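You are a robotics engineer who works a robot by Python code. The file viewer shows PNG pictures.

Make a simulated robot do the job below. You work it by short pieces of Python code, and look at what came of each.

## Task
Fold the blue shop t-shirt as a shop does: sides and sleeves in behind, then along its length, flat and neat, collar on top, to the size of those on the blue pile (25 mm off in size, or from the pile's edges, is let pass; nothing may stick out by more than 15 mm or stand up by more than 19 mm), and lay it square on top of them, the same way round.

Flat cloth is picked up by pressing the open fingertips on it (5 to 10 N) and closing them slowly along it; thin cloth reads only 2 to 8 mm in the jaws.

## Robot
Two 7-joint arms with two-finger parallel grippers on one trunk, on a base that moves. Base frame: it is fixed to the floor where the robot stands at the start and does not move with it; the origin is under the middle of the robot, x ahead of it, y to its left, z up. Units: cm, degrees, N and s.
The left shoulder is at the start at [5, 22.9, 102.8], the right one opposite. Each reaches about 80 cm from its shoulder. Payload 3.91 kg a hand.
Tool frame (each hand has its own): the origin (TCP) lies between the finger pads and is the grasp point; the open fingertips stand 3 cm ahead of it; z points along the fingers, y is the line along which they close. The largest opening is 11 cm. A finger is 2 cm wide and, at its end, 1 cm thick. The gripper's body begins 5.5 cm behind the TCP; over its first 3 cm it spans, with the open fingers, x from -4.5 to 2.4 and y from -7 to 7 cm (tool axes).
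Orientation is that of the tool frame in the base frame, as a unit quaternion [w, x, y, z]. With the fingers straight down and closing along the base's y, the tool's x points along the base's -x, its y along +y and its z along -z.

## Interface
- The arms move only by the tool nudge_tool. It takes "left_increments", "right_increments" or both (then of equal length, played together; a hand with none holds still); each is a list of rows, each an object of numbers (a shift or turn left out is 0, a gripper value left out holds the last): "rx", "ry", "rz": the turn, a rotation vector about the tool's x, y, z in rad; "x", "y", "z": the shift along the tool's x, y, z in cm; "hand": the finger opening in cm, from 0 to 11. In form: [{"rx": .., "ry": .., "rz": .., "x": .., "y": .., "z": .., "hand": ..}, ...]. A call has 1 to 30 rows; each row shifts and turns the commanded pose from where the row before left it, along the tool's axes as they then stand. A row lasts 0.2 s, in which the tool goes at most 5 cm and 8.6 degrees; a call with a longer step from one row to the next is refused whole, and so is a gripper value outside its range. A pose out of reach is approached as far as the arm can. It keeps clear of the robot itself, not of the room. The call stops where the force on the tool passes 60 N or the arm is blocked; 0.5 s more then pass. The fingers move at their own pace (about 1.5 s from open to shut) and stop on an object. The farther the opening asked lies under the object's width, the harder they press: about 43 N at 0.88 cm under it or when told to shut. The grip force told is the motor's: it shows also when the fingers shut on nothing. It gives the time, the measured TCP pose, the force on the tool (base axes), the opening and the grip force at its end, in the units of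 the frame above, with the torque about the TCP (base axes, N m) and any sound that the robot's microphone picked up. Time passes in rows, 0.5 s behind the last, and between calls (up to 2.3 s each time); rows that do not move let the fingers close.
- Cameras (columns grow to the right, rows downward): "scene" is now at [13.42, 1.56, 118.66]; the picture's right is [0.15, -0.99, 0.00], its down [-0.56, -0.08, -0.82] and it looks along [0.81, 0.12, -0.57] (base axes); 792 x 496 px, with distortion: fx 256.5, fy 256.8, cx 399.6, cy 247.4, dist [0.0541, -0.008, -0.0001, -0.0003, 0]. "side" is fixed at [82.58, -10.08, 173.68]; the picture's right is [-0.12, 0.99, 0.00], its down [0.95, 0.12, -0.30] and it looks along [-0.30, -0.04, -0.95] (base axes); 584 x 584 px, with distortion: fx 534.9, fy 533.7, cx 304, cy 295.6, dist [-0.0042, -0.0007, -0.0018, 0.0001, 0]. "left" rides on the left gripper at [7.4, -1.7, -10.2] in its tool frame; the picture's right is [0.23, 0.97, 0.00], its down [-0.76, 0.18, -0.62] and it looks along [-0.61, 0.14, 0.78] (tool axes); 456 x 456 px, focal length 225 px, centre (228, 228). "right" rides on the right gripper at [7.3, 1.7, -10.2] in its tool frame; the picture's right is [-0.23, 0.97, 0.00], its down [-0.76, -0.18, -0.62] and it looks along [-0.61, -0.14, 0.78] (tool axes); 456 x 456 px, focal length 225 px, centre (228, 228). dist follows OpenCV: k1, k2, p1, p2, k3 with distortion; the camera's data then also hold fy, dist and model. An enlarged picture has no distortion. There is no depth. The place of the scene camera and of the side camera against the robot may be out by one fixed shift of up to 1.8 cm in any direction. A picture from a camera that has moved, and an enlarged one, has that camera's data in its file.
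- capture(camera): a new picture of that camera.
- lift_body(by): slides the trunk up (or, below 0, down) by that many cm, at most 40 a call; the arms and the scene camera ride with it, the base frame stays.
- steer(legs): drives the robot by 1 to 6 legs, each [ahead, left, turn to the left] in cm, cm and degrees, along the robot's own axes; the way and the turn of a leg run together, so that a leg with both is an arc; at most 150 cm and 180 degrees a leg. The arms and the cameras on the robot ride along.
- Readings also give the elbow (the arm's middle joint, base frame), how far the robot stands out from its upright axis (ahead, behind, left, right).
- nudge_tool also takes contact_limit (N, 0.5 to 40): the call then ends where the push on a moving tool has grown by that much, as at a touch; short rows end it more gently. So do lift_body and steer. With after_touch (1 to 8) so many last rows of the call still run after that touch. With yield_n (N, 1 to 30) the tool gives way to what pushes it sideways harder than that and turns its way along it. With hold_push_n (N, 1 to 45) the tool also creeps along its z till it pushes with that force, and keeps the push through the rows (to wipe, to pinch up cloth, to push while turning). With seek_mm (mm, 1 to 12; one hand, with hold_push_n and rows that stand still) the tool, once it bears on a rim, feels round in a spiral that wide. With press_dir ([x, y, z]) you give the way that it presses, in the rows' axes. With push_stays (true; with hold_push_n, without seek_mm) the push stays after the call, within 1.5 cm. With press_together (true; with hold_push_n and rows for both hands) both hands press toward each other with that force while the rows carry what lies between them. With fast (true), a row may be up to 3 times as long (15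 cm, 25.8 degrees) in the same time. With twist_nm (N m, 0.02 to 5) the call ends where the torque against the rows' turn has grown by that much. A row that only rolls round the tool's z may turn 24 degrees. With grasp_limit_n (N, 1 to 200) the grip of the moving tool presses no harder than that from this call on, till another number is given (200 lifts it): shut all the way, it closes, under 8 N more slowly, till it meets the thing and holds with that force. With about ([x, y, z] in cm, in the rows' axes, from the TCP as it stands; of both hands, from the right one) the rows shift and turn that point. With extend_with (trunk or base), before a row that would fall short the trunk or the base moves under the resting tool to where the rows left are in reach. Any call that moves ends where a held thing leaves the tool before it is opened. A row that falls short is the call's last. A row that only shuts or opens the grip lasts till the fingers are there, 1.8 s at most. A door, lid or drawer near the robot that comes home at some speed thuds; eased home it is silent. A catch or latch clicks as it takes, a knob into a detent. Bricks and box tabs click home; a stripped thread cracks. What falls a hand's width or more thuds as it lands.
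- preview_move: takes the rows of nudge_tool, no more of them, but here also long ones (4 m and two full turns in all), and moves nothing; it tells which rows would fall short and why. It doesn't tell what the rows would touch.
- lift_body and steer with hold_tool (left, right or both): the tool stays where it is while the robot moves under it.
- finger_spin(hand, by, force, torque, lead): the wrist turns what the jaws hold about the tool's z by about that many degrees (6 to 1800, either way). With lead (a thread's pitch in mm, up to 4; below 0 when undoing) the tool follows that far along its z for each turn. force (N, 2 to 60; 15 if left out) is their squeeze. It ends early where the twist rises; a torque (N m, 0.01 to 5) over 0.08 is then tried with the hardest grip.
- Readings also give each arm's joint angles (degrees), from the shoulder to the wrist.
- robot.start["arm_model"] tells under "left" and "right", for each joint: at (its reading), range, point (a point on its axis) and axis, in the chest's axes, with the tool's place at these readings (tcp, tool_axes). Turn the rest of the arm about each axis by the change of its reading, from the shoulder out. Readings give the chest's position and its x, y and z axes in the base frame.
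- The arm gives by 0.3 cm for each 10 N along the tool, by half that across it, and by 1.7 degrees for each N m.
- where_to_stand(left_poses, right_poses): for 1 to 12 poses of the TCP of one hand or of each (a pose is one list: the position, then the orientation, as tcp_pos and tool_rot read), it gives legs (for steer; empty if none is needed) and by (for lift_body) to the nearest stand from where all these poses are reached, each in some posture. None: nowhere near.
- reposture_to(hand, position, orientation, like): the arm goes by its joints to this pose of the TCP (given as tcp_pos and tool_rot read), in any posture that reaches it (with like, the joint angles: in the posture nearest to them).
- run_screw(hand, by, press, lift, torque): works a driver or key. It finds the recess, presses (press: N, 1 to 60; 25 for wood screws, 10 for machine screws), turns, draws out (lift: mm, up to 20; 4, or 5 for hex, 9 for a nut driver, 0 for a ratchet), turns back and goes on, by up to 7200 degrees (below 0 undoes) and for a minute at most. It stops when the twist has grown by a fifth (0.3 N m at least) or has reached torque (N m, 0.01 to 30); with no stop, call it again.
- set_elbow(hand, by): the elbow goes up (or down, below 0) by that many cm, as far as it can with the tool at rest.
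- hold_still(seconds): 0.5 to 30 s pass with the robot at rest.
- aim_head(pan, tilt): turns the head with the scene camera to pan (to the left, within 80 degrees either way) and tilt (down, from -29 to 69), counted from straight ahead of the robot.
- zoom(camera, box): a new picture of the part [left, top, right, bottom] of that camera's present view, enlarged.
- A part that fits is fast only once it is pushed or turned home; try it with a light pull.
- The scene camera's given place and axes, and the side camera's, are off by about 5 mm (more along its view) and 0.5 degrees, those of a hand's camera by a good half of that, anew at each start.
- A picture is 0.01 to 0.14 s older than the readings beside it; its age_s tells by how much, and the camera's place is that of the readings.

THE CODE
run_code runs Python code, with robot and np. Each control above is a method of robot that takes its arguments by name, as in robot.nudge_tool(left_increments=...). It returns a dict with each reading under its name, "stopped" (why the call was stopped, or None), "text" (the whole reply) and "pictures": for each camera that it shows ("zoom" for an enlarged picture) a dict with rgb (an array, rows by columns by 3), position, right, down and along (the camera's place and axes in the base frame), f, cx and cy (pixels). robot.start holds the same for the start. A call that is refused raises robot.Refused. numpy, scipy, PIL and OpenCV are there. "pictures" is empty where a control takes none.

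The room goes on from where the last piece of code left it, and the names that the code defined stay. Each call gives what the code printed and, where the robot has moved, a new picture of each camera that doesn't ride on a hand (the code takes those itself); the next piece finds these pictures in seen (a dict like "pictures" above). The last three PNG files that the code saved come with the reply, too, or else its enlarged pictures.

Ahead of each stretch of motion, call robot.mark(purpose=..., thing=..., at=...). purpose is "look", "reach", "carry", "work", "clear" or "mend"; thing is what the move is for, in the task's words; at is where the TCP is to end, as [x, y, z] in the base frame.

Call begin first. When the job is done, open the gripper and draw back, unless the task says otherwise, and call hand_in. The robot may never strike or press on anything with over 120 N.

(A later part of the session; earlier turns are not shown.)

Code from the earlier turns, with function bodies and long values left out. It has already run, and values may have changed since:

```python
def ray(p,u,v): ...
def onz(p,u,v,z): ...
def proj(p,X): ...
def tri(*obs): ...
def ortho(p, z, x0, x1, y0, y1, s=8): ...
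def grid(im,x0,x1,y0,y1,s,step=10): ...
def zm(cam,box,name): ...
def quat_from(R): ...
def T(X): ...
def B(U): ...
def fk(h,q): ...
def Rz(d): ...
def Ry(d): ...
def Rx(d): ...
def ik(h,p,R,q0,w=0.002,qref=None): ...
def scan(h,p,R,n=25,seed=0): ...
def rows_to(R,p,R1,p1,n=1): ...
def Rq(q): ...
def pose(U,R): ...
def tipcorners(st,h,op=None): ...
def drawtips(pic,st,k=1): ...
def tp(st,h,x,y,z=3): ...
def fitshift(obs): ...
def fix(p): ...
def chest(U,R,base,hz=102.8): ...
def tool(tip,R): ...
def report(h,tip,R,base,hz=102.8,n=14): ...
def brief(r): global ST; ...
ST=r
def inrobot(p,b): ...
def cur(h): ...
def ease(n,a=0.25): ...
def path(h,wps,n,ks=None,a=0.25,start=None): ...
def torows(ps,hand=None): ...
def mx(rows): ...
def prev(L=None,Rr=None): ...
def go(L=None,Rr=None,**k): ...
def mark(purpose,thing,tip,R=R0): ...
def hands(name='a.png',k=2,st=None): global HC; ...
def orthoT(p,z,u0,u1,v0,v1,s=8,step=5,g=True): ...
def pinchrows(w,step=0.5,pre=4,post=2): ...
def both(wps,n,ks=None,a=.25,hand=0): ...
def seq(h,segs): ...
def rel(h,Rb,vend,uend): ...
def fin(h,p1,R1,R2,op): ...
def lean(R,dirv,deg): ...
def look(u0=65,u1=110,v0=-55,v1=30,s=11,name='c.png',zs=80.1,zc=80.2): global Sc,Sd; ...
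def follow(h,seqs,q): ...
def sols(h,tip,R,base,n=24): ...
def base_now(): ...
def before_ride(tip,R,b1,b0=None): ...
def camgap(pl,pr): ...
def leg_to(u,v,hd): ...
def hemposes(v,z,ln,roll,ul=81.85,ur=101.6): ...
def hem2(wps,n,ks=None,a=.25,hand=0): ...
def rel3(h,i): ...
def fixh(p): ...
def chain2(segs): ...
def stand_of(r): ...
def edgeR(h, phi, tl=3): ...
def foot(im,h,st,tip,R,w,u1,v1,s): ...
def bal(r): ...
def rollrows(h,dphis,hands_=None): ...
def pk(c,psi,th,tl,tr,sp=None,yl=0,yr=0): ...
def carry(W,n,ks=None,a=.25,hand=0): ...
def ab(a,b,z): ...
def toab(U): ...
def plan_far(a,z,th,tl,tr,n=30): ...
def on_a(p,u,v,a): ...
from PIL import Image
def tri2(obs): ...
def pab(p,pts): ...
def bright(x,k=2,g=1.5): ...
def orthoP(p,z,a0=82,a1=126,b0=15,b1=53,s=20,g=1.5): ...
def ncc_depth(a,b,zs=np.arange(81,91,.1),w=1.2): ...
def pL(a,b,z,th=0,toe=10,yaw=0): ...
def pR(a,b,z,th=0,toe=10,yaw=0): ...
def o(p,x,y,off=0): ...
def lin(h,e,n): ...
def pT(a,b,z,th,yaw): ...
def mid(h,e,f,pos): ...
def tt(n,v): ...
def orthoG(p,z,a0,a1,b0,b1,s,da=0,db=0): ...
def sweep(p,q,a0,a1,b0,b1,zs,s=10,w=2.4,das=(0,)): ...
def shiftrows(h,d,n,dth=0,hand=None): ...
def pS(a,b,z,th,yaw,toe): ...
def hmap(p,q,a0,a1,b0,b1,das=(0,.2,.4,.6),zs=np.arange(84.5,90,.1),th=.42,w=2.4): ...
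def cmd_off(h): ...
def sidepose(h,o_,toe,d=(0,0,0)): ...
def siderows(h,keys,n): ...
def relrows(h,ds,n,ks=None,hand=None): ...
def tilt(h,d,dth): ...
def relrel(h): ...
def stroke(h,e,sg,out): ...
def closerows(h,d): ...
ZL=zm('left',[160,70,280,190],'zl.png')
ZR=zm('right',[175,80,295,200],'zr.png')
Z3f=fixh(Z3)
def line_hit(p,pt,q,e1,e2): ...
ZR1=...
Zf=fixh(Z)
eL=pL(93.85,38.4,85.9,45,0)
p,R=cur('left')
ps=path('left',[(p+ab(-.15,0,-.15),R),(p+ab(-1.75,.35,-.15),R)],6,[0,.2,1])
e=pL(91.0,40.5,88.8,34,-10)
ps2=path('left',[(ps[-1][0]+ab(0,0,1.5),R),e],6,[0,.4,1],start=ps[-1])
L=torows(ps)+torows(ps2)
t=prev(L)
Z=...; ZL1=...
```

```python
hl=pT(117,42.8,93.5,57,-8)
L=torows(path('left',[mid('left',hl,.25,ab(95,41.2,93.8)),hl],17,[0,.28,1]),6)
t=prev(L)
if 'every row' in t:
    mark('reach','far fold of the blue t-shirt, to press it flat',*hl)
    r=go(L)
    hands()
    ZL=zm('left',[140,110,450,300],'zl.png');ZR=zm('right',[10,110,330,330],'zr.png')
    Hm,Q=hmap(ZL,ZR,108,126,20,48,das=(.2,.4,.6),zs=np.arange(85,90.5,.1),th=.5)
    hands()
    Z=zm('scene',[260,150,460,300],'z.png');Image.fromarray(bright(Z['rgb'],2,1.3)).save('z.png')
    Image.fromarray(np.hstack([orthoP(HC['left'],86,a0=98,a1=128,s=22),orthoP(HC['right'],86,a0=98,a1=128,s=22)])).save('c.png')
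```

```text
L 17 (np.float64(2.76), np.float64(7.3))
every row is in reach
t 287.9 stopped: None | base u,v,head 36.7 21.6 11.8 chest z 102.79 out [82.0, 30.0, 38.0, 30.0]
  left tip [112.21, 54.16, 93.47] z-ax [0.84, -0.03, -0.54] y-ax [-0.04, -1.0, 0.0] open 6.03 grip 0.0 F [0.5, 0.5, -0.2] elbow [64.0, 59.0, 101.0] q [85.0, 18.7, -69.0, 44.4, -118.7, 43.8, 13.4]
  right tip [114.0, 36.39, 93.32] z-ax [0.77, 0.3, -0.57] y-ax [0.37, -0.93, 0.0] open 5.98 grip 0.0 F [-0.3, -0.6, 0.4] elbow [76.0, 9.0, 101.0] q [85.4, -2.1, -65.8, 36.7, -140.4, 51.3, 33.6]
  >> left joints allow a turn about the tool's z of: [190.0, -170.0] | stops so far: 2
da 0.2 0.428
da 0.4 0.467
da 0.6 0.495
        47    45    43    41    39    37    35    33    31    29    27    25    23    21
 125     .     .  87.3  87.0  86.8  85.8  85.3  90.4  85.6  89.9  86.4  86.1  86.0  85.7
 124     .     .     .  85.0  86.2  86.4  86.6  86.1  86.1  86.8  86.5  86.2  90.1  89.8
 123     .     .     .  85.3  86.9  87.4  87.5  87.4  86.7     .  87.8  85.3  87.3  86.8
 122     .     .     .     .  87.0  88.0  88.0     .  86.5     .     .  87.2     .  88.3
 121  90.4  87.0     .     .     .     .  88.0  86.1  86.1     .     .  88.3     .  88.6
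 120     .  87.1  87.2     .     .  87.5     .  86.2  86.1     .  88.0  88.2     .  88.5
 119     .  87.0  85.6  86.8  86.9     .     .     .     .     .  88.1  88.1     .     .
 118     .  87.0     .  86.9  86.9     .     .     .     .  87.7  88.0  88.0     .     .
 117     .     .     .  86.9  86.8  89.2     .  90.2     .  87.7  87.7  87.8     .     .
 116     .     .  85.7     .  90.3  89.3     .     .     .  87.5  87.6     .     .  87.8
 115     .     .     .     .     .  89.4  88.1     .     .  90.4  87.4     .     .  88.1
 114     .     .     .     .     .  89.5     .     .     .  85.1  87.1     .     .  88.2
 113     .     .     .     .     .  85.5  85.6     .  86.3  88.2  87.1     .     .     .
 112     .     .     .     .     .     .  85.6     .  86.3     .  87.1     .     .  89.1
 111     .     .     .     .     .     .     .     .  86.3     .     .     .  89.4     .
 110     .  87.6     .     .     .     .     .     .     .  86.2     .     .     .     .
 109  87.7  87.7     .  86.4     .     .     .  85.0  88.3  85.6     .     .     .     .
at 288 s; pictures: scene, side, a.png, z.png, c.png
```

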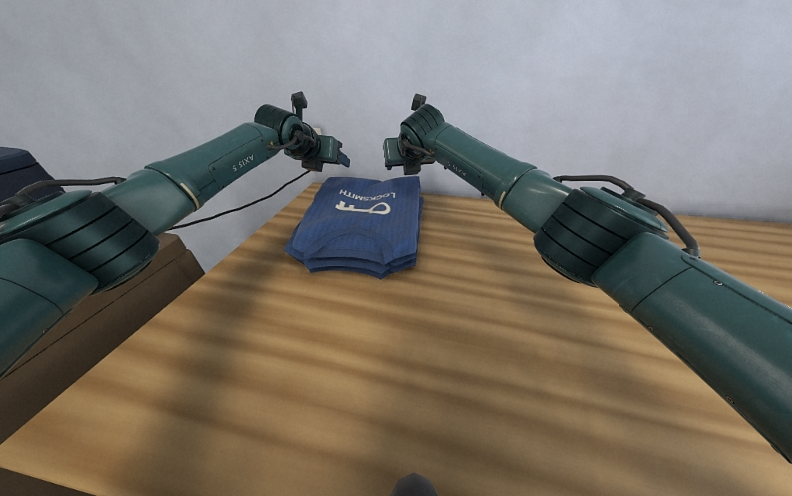

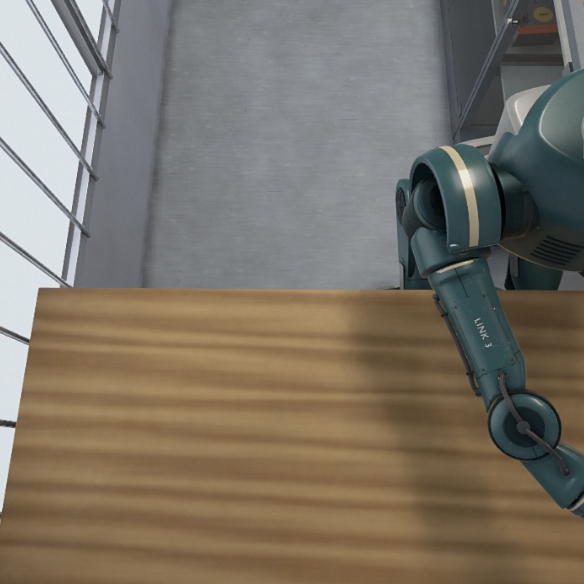

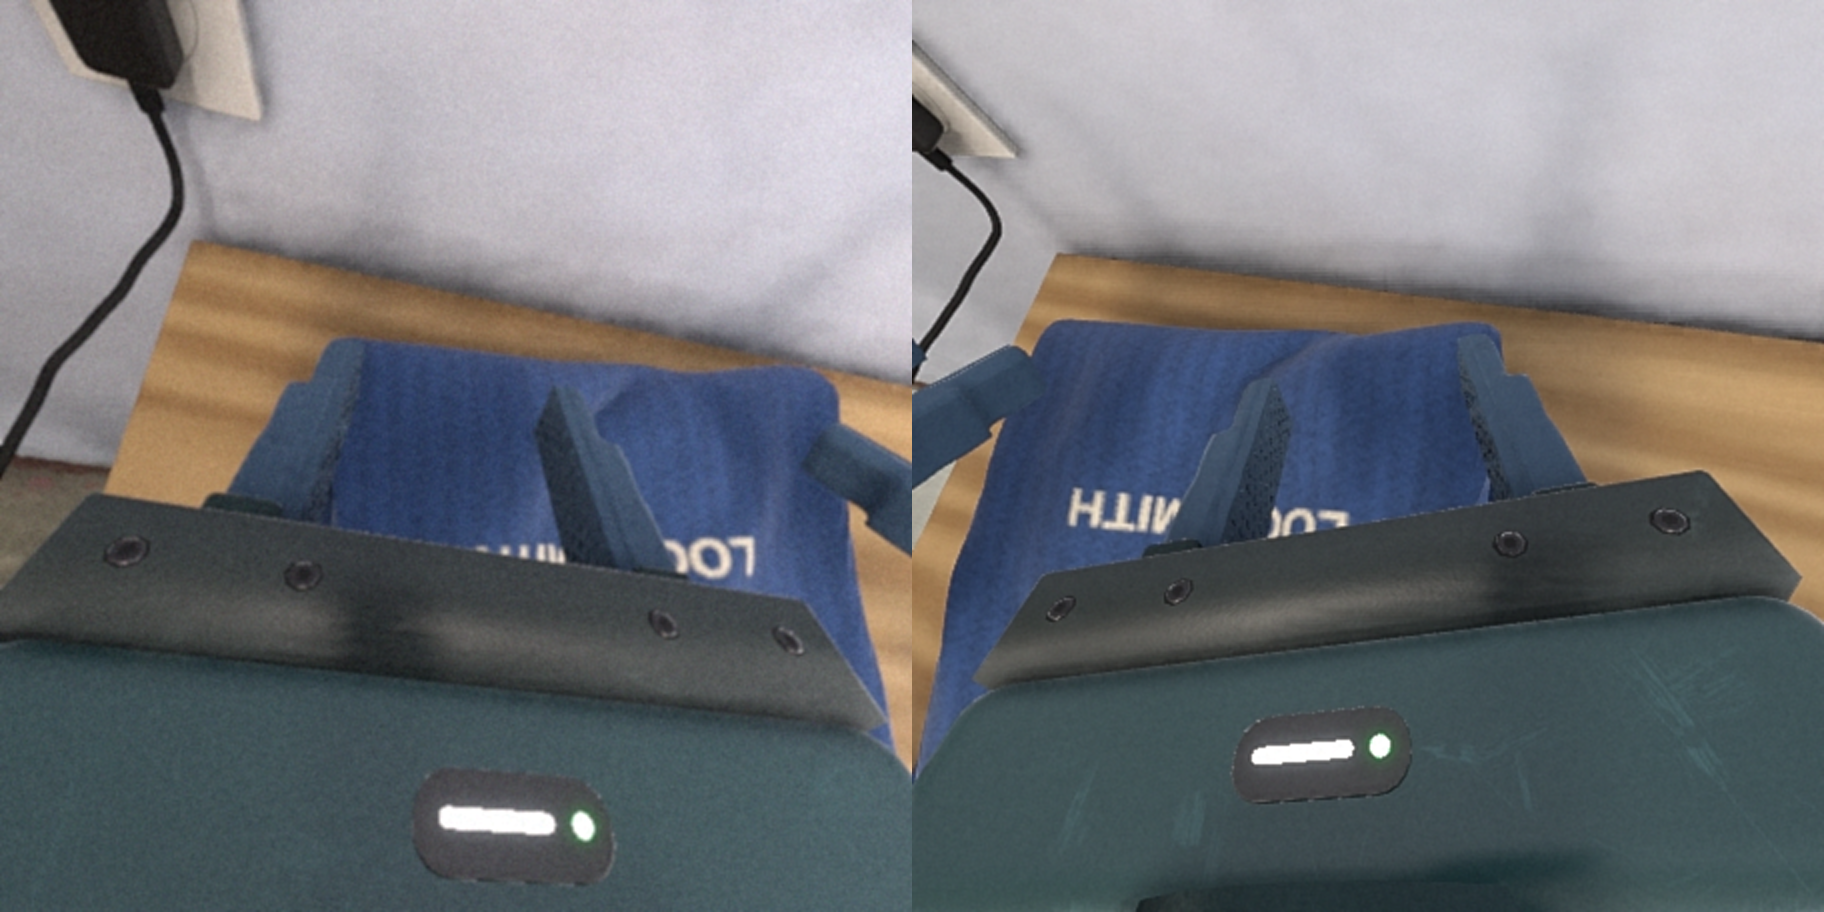

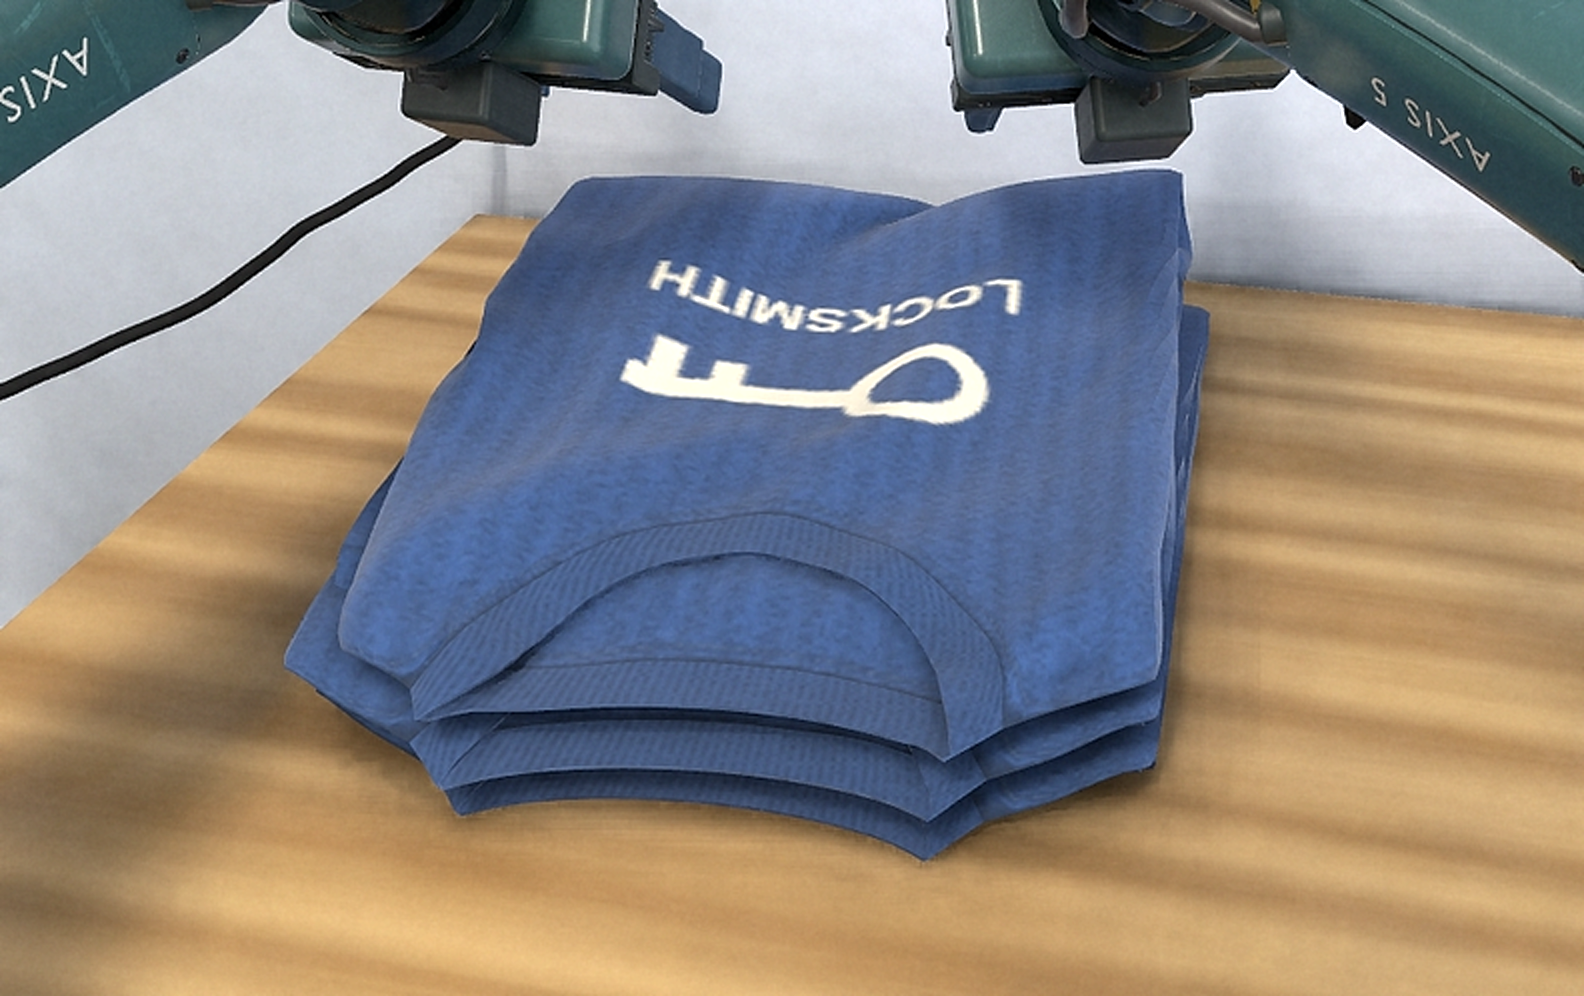

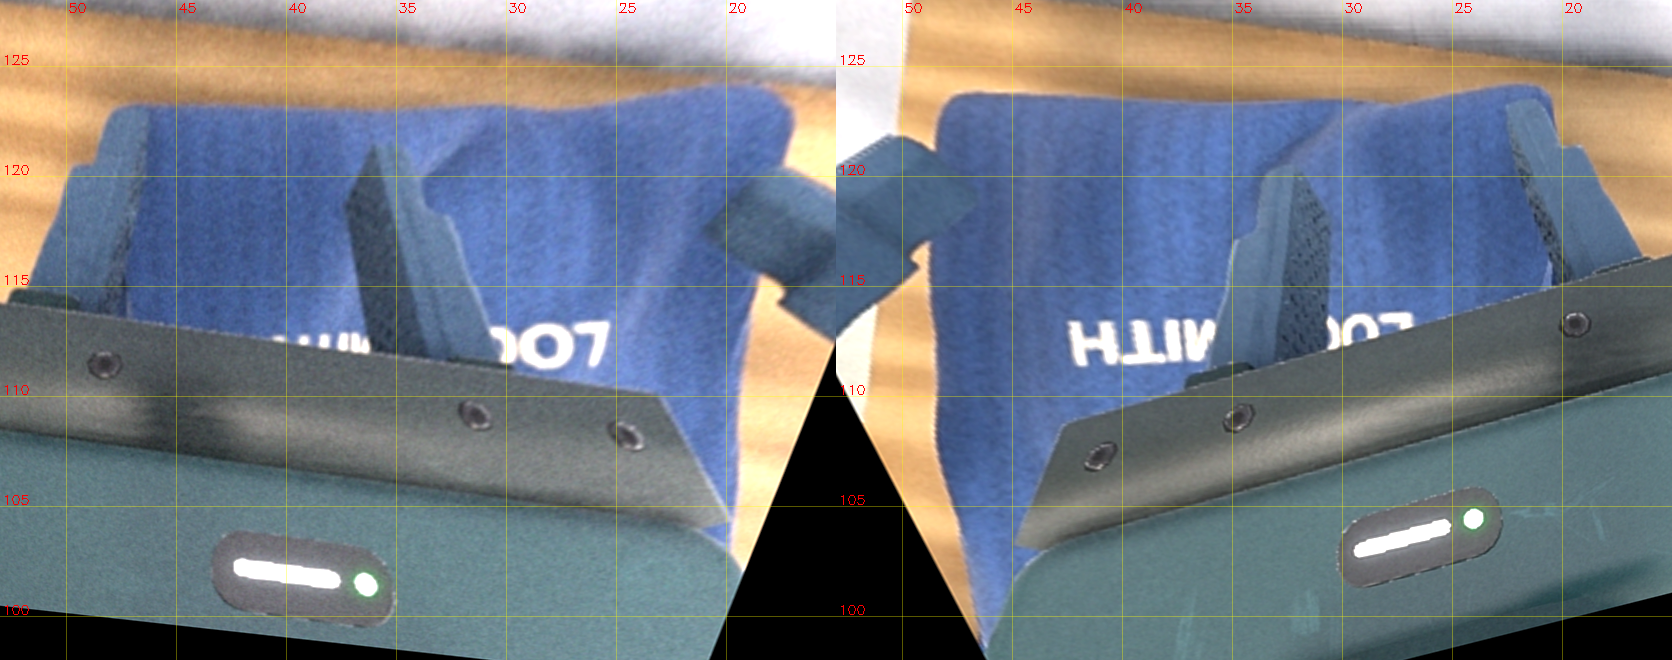

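```python
eL=pT(119.9,41.6,86.1,59,-8);eR=pT(119.4,25.2,86.2,59,18)
L=torows(path('left',[pT(119.0,41.3,89.0,58,-8),eL],13,[0,.45,1]),6.5)
Rr=torows(path('right',[pT(118.3,25.8,89.5,58,17),eR],13,[0,.45,1]),6)
t=prev(L,Rr)
if 'every row' in t:
    mark('work','press the far fold of the blue t-shirt flat',*eR)
    r=go(L,Rr,contact_limit=9)
    hands()
    Z=zm('scene',[260,150,460,300],'z.png');Image.fromarray(bright(Z['rgb'],2,1.3)).save('z.png')
    Image.fromarray(np.hstack([orthoP(HC['left'],86,a0=98,a1=128,s=22),orthoP(HC['right'],86,a0=98,a1=128,s=22)])).save('c.png')
```

```text
L 13 (np.float64(1.24), np.float64(0.2))
R 13 (np.float64(0.98), np.float64(0.6))
every row is in reach
t 292.2 stopped: None | base u,v,head 36.7 21.6 11.8 chest z 102.78 out [85.0, 30.0, 32.0, 30.0]
  left tip [115.13, 53.24, 86.24] z-ax [0.86, -0.03, -0.51] y-ax [-0.04, -1.0, -0.0] open 6.53 grip 0.4 F [-0.2, -1.0, 3.1] elbow [66.0, 53.0, 98.0] q [80.5, 7.7, -67.1, 23.5, -113.5, 30.7, -0.3]
  right tip [116.23, 36.99, 86.38] z-ax [0.79, 0.34, -0.51] y-ax [0.4, -0.92, 0.0] open 5.98 grip 0.0 F [-1.0, 0.7, 2.7] elbow [74.0, 12.0, 99.0] q [80.8, -8.4, -66.5, 19.8, -139.7, 33.5, 27.3]
  >> left joints allow a turn about the tool's z of: [170.0, -180.0] | right joints allow a turn about the tool's z of: [150.0, -200.0] | stops so far: 2
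at 293 s; pictures: scene, side, a.png, z.png, c.png
```

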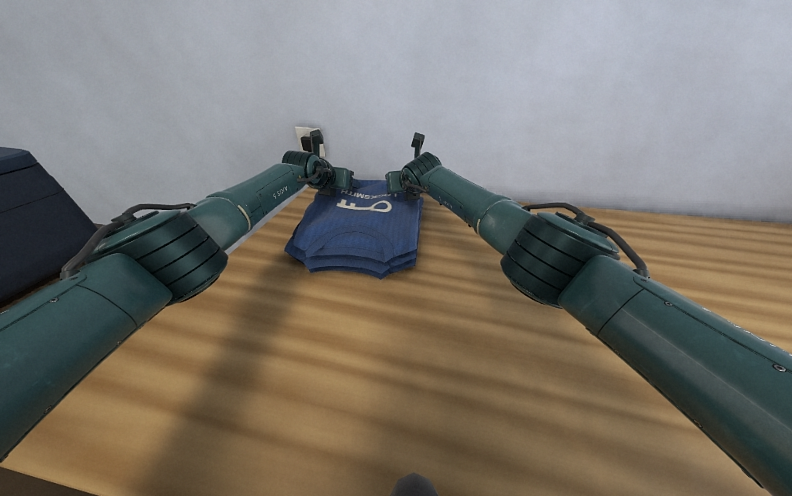

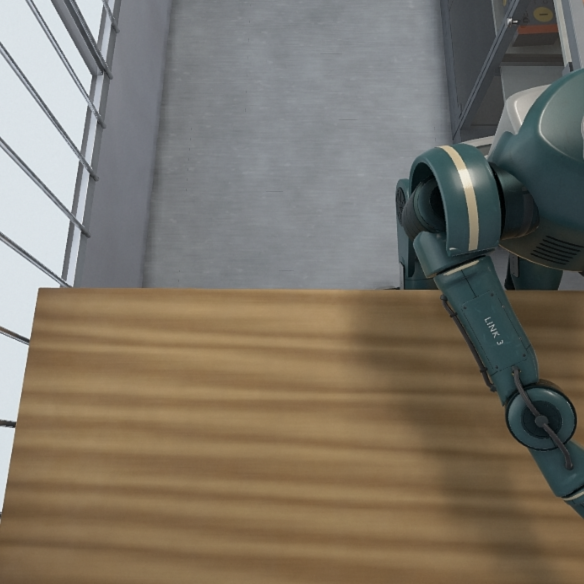

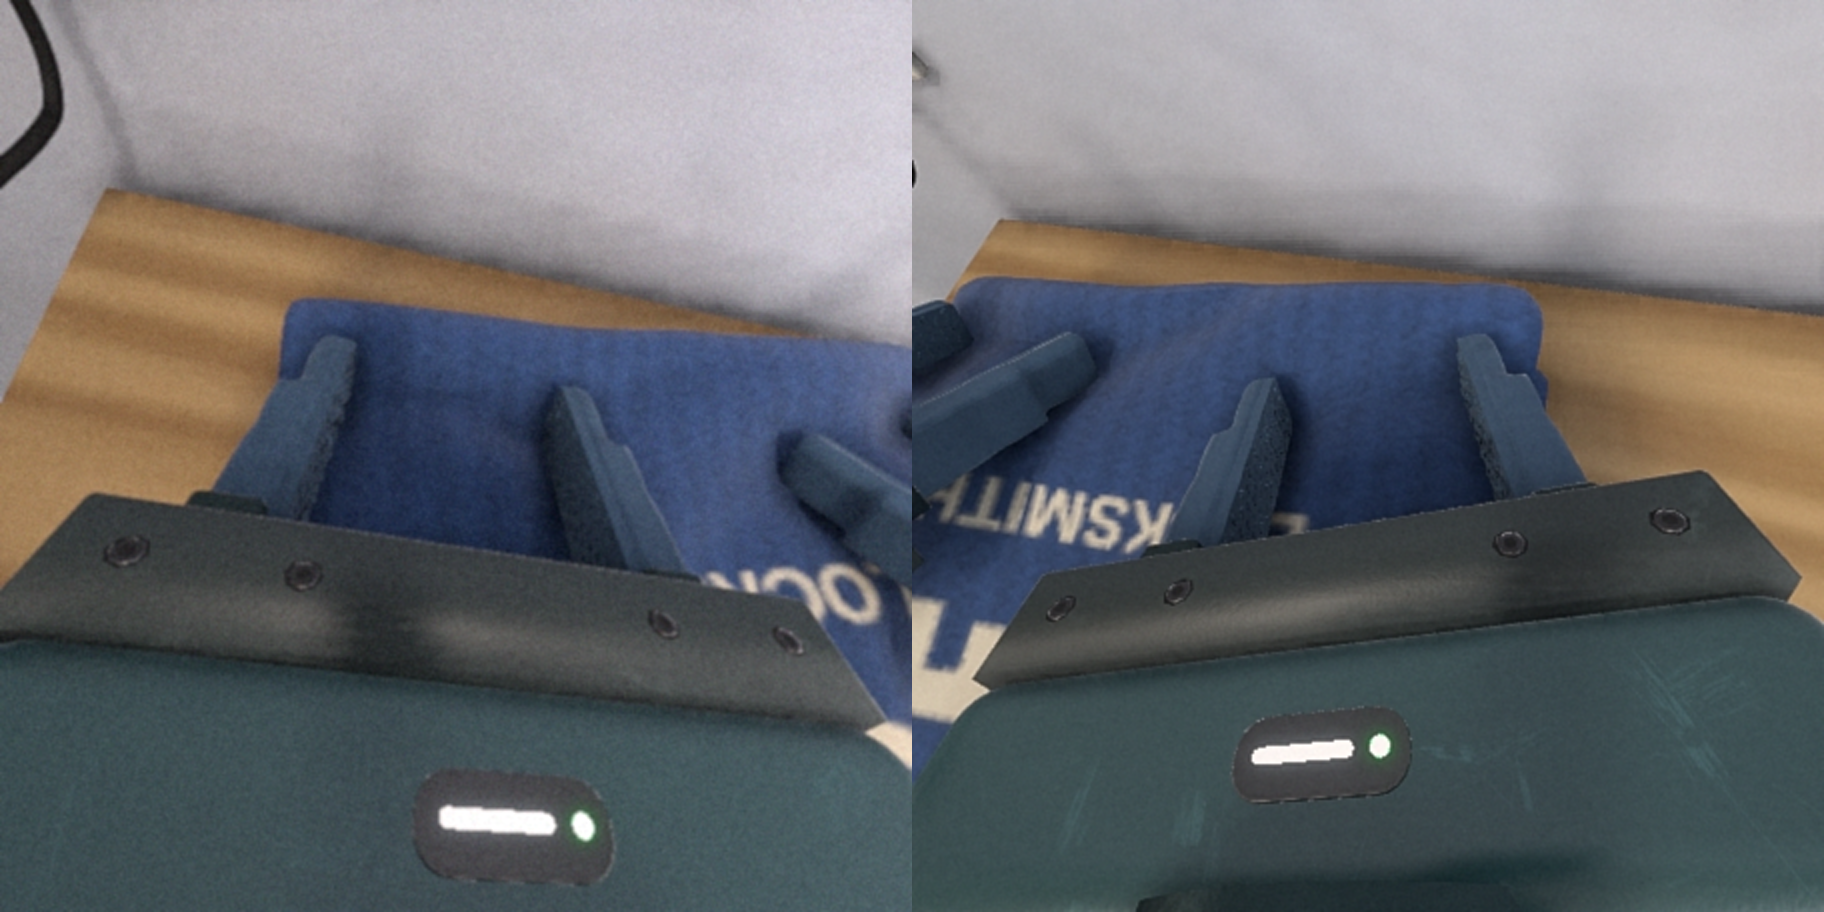

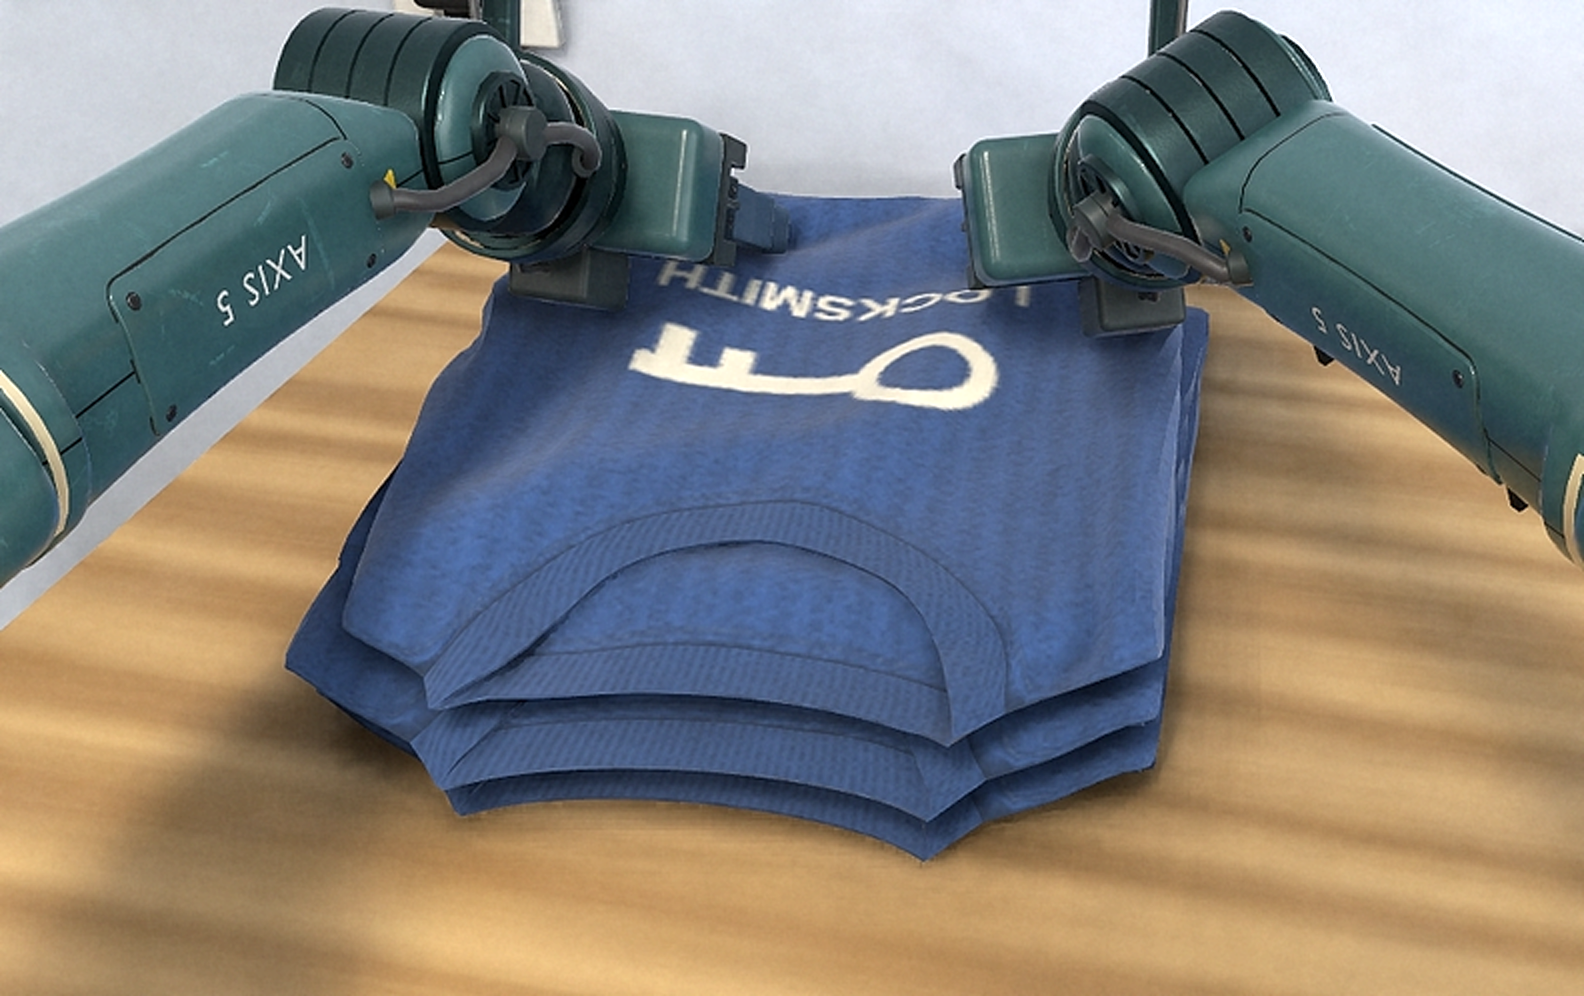

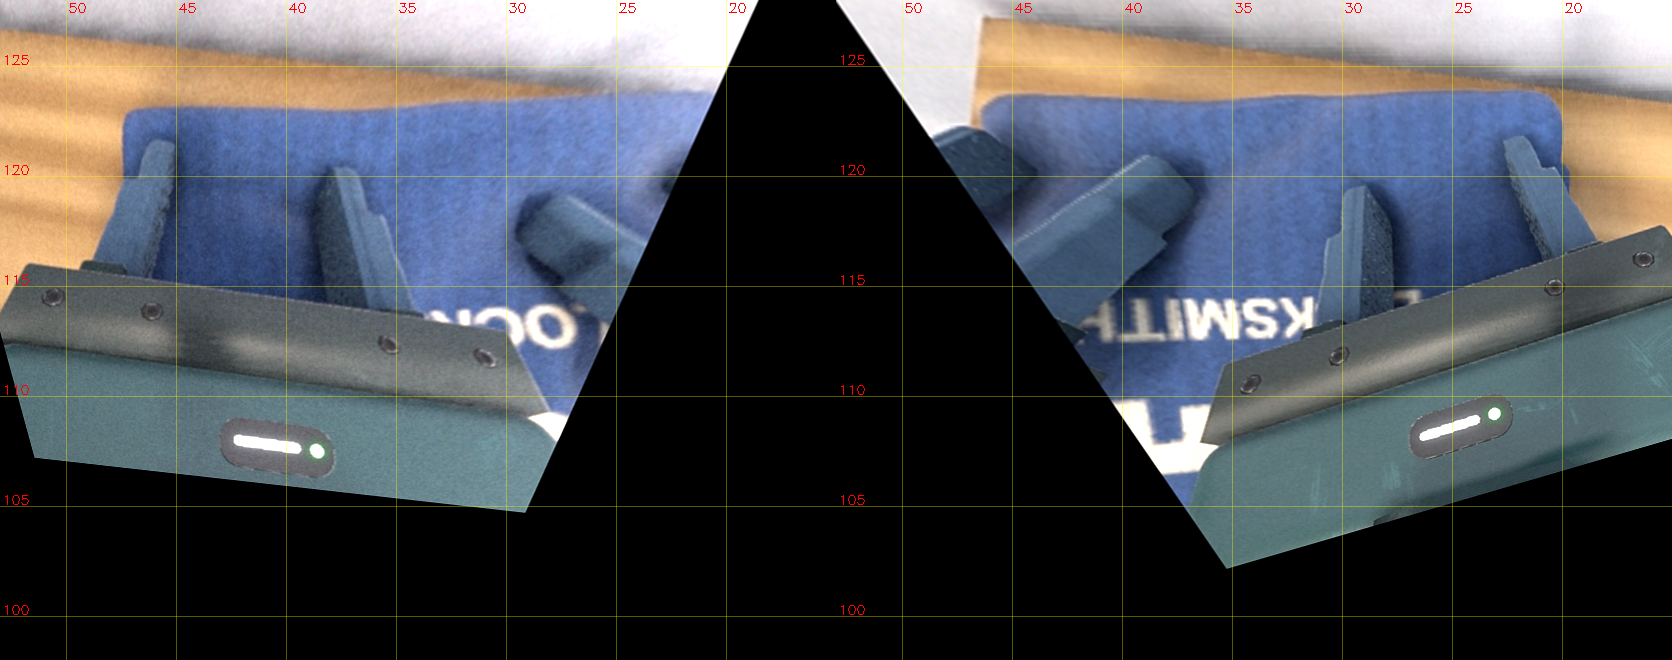

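```python
hl=pS(108,47.5,95,36,0,-10);hr=pS(108,20,95,36,6,10)
def out(h,e,q):
    p,R=cur(h);d=path(h,[(p+[0,0,-.35],R)],2)
    u=path(h,[(p+[0,0,3.0],R),e],14,[0,.28,1],start=d[-1])
    o0=ST[h+'_opening']
    return torows(d)+[{}],torows(u,[None]*5+[9.0]*9)
L0,L1=out('left',hl,0);R0_,R1_=out('right',hr,0)
L0[-1]={'x':0.};R0_[-1]={'x':0.}
t=prev(L0+L1,R0_+R1_)
if 'every row' in t:
    r=go(L0,R0_)
    mark('clear','blue t-shirt on the pile',*hr)
    r=go(L1,R1_)
    hands()
    ZL=zm('left',[150,30,456,300],'zl.png');ZR=zm('right',[0,30,306,300],'zr.png')
    Hm,Q=hmap(ZL,ZR,100,126,20,48,das=(.2,.4,.6),zs=np.arange(85,90.,.1),th=.5,w=3)
    hands()
    Z=zm('scene',[260,150,460,300],'z.png');Image.fromarray(bright(Z['rgb'],2,1.3)).save('z.png')
    Image.fromarray(np.hstack([orthoP(HC['left'],86,a0=92,a1=128,s=22),orthoP(HC['right'],86,a0=92,a1=128,s=22)])).save('c.png')
    print(toab(T(HC['left']['position'])),toab(T(HC['right']['position'])))
```

```text
L 17 (np.float64(2.5), np.float64(3.4))
R 17 (np.float64(2.34), np.float64(3.5))
every row is in reach
t 296.6 stopped: None | base u,v,head 36.7 21.6 11.8 chest z 102.78 out [85.0, 30.0, 32.0, 30.0]
  left tip [115.12, 53.22, 86.14] z-ax [0.86, -0.04, -0.51] y-ax [-0.04, -1.0, 0.0] open 6.53 grip 0.2 F [0.3, -0.5, 4.6] elbow [66.0, 53.0, 98.0] q [80.3, 7.5, -66.8, 23.2, -113.0, 30.3, -1.0]
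  right tip [116.27, 37.02, 86.14] z-ax [0.79, 0.34, -0.51] y-ax [0.4, -0.92, 0.0] open 5.98 grip 0.0 F [-1.6, 0.2, 4.3] elbow [74.0, 13.0, 99.0] q [80.7, -9.0, -66.4, 18.5, -139.4, 32.6, 26.7]
  >> left joints allow a turn about the tool's z of: [170.0, -180.0] | right joints allow a turn about the tool's z of: [150.0, -200.0] | stops so far: 2
t 299.8 stopped: None | base u,v,head 36.7 21.6 11.8 chest z 102.77 out [74.0, 30.0, 43.0, 34.0]
  left tip [102.8, 58.13, 94.84] z-ax [0.59, -0.08, -0.8] y-ax [0.1, -0.98, 0.18] open 9.02 grip 0.0 F [0.3, -0.0, 0.0] elbow [61.0, 64.0, 103.0] q [89.4, 29.1, -66.1, 54.8, -106.7, 72.0, 20.4]
  right tip [105.58, 30.51, 94.89] z-ax [0.56, 0.26, -0.79] y-ax [0.2, -0.96, -0.18] open 8.97 grip 0.1 F [0.2, -0.4, 0.4] elbow [77.0, 2.0, 101.0] q [85.2, 11.3, -60.5, 62.9, -128.4, 80.1, 47.5]
  >> left joints allow a turn about the tool's z of: [190.0, -150.0] | right joints allow a turn about the tool's z of: [140.0, -220.0] | stops so far: 2
da 0.2 0.405
da 0.4 0.455
da 0.6 0.478
        47    45    43    41    39    37    35    33    31    29    27    25    23    21
 125     .     .     .  86.5  86.2  86.0  85.7  85.5  89.7  89.2  86.0  85.6  85.5  85.1
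 124     .     .     .  85.4  85.5  85.8  85.7     .     .     .  85.8  85.5  85.5  86.0
 123     .     .     .  85.4  86.8  86.7     .     .     .     .  85.4  86.5  86.4  86.2
 122  89.2     .     .  85.4     .     .     .     .  85.0     .  85.4  86.5  87.4  87.1
 121     .     .     .     .     .     .  86.4  87.8  85.0     .  88.1  88.0     .     .
 120     .     .     .     .     .     .  86.4  89.3  85.0     .  89.4     .     .     .
 119     .     .     .     .     .     .     .     .     .     .     .     .     .     .
 118     .     .     .     .     .     .     .     .     .     .     .     .     .     .
 117     .     .  85.0     .     .     .     .     .     .     .     .     .     .     .
 116     .     .     .     .  85.5  85.1  85.0  85.0  85.3  85.4  86.1     .     .     .
 115  86.6     .     .  87.4  87.8  87.4  87.4  85.7  88.6  86.5  85.7  86.6     .  86.6
 114  86.5     .     .  87.3     .  85.8  85.8  85.7     .  86.7  86.6  86.5     .  86.9
 113     .     .  87.2  87.2     .  86.6  85.8  85.7     .  86.7  86.6  86.5     .  86.9
 112     .     .  87.1  87.2     .  85.8  85.8  85.7  86.3  86.7  86.6  86.5     .  86.8
 111  85.1     .     .  87.1  86.3  86.6  85.8  85.7  86.3  86.5  86.5  86.4     .  86.8
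 110  85.2     .  86.9  86.6  86.2     .  88.1  85.8  86.0  86.6  86.6     .     .  86.7
 109  85.2     .  86.8  86.5  86.1     .  85.1     .     .  86.5  86.5  86.1     .  86.6
 108     .     .     .  86.5  86.1     .     .     .     .  86.4  86.4  86.1     .  86.7
 107     .     .     .  86.5  86.4     .     .     .     .  86.4  86.2  86.0     .  86.6
 106     .     .     .  86.5  86.5     .     .     .     .     .  86.2  86.0     .  86.6
 105  86.3     .     .  86.5  86.5  86.2     .     .     .     .  86.1  85.9     .  86.6
 104  86.3     .     .  86.4  86.4  85.1     .     .     .     .     .     .     .  86.6
 103  86.2     .     .  87.2     .     .     .     .     .     .     .     .     .     .
 102     .     .     .     .     .     .     .     .     .     .     .     .     .     .
 101     .     .     .     .     .     .     .     .     .     .     .     .     .     .
[106.44  52.14 109.37] [106.56  15.37 109.26]
at 300 s; pictures: scene, side, a.png, z.png, c.png
```

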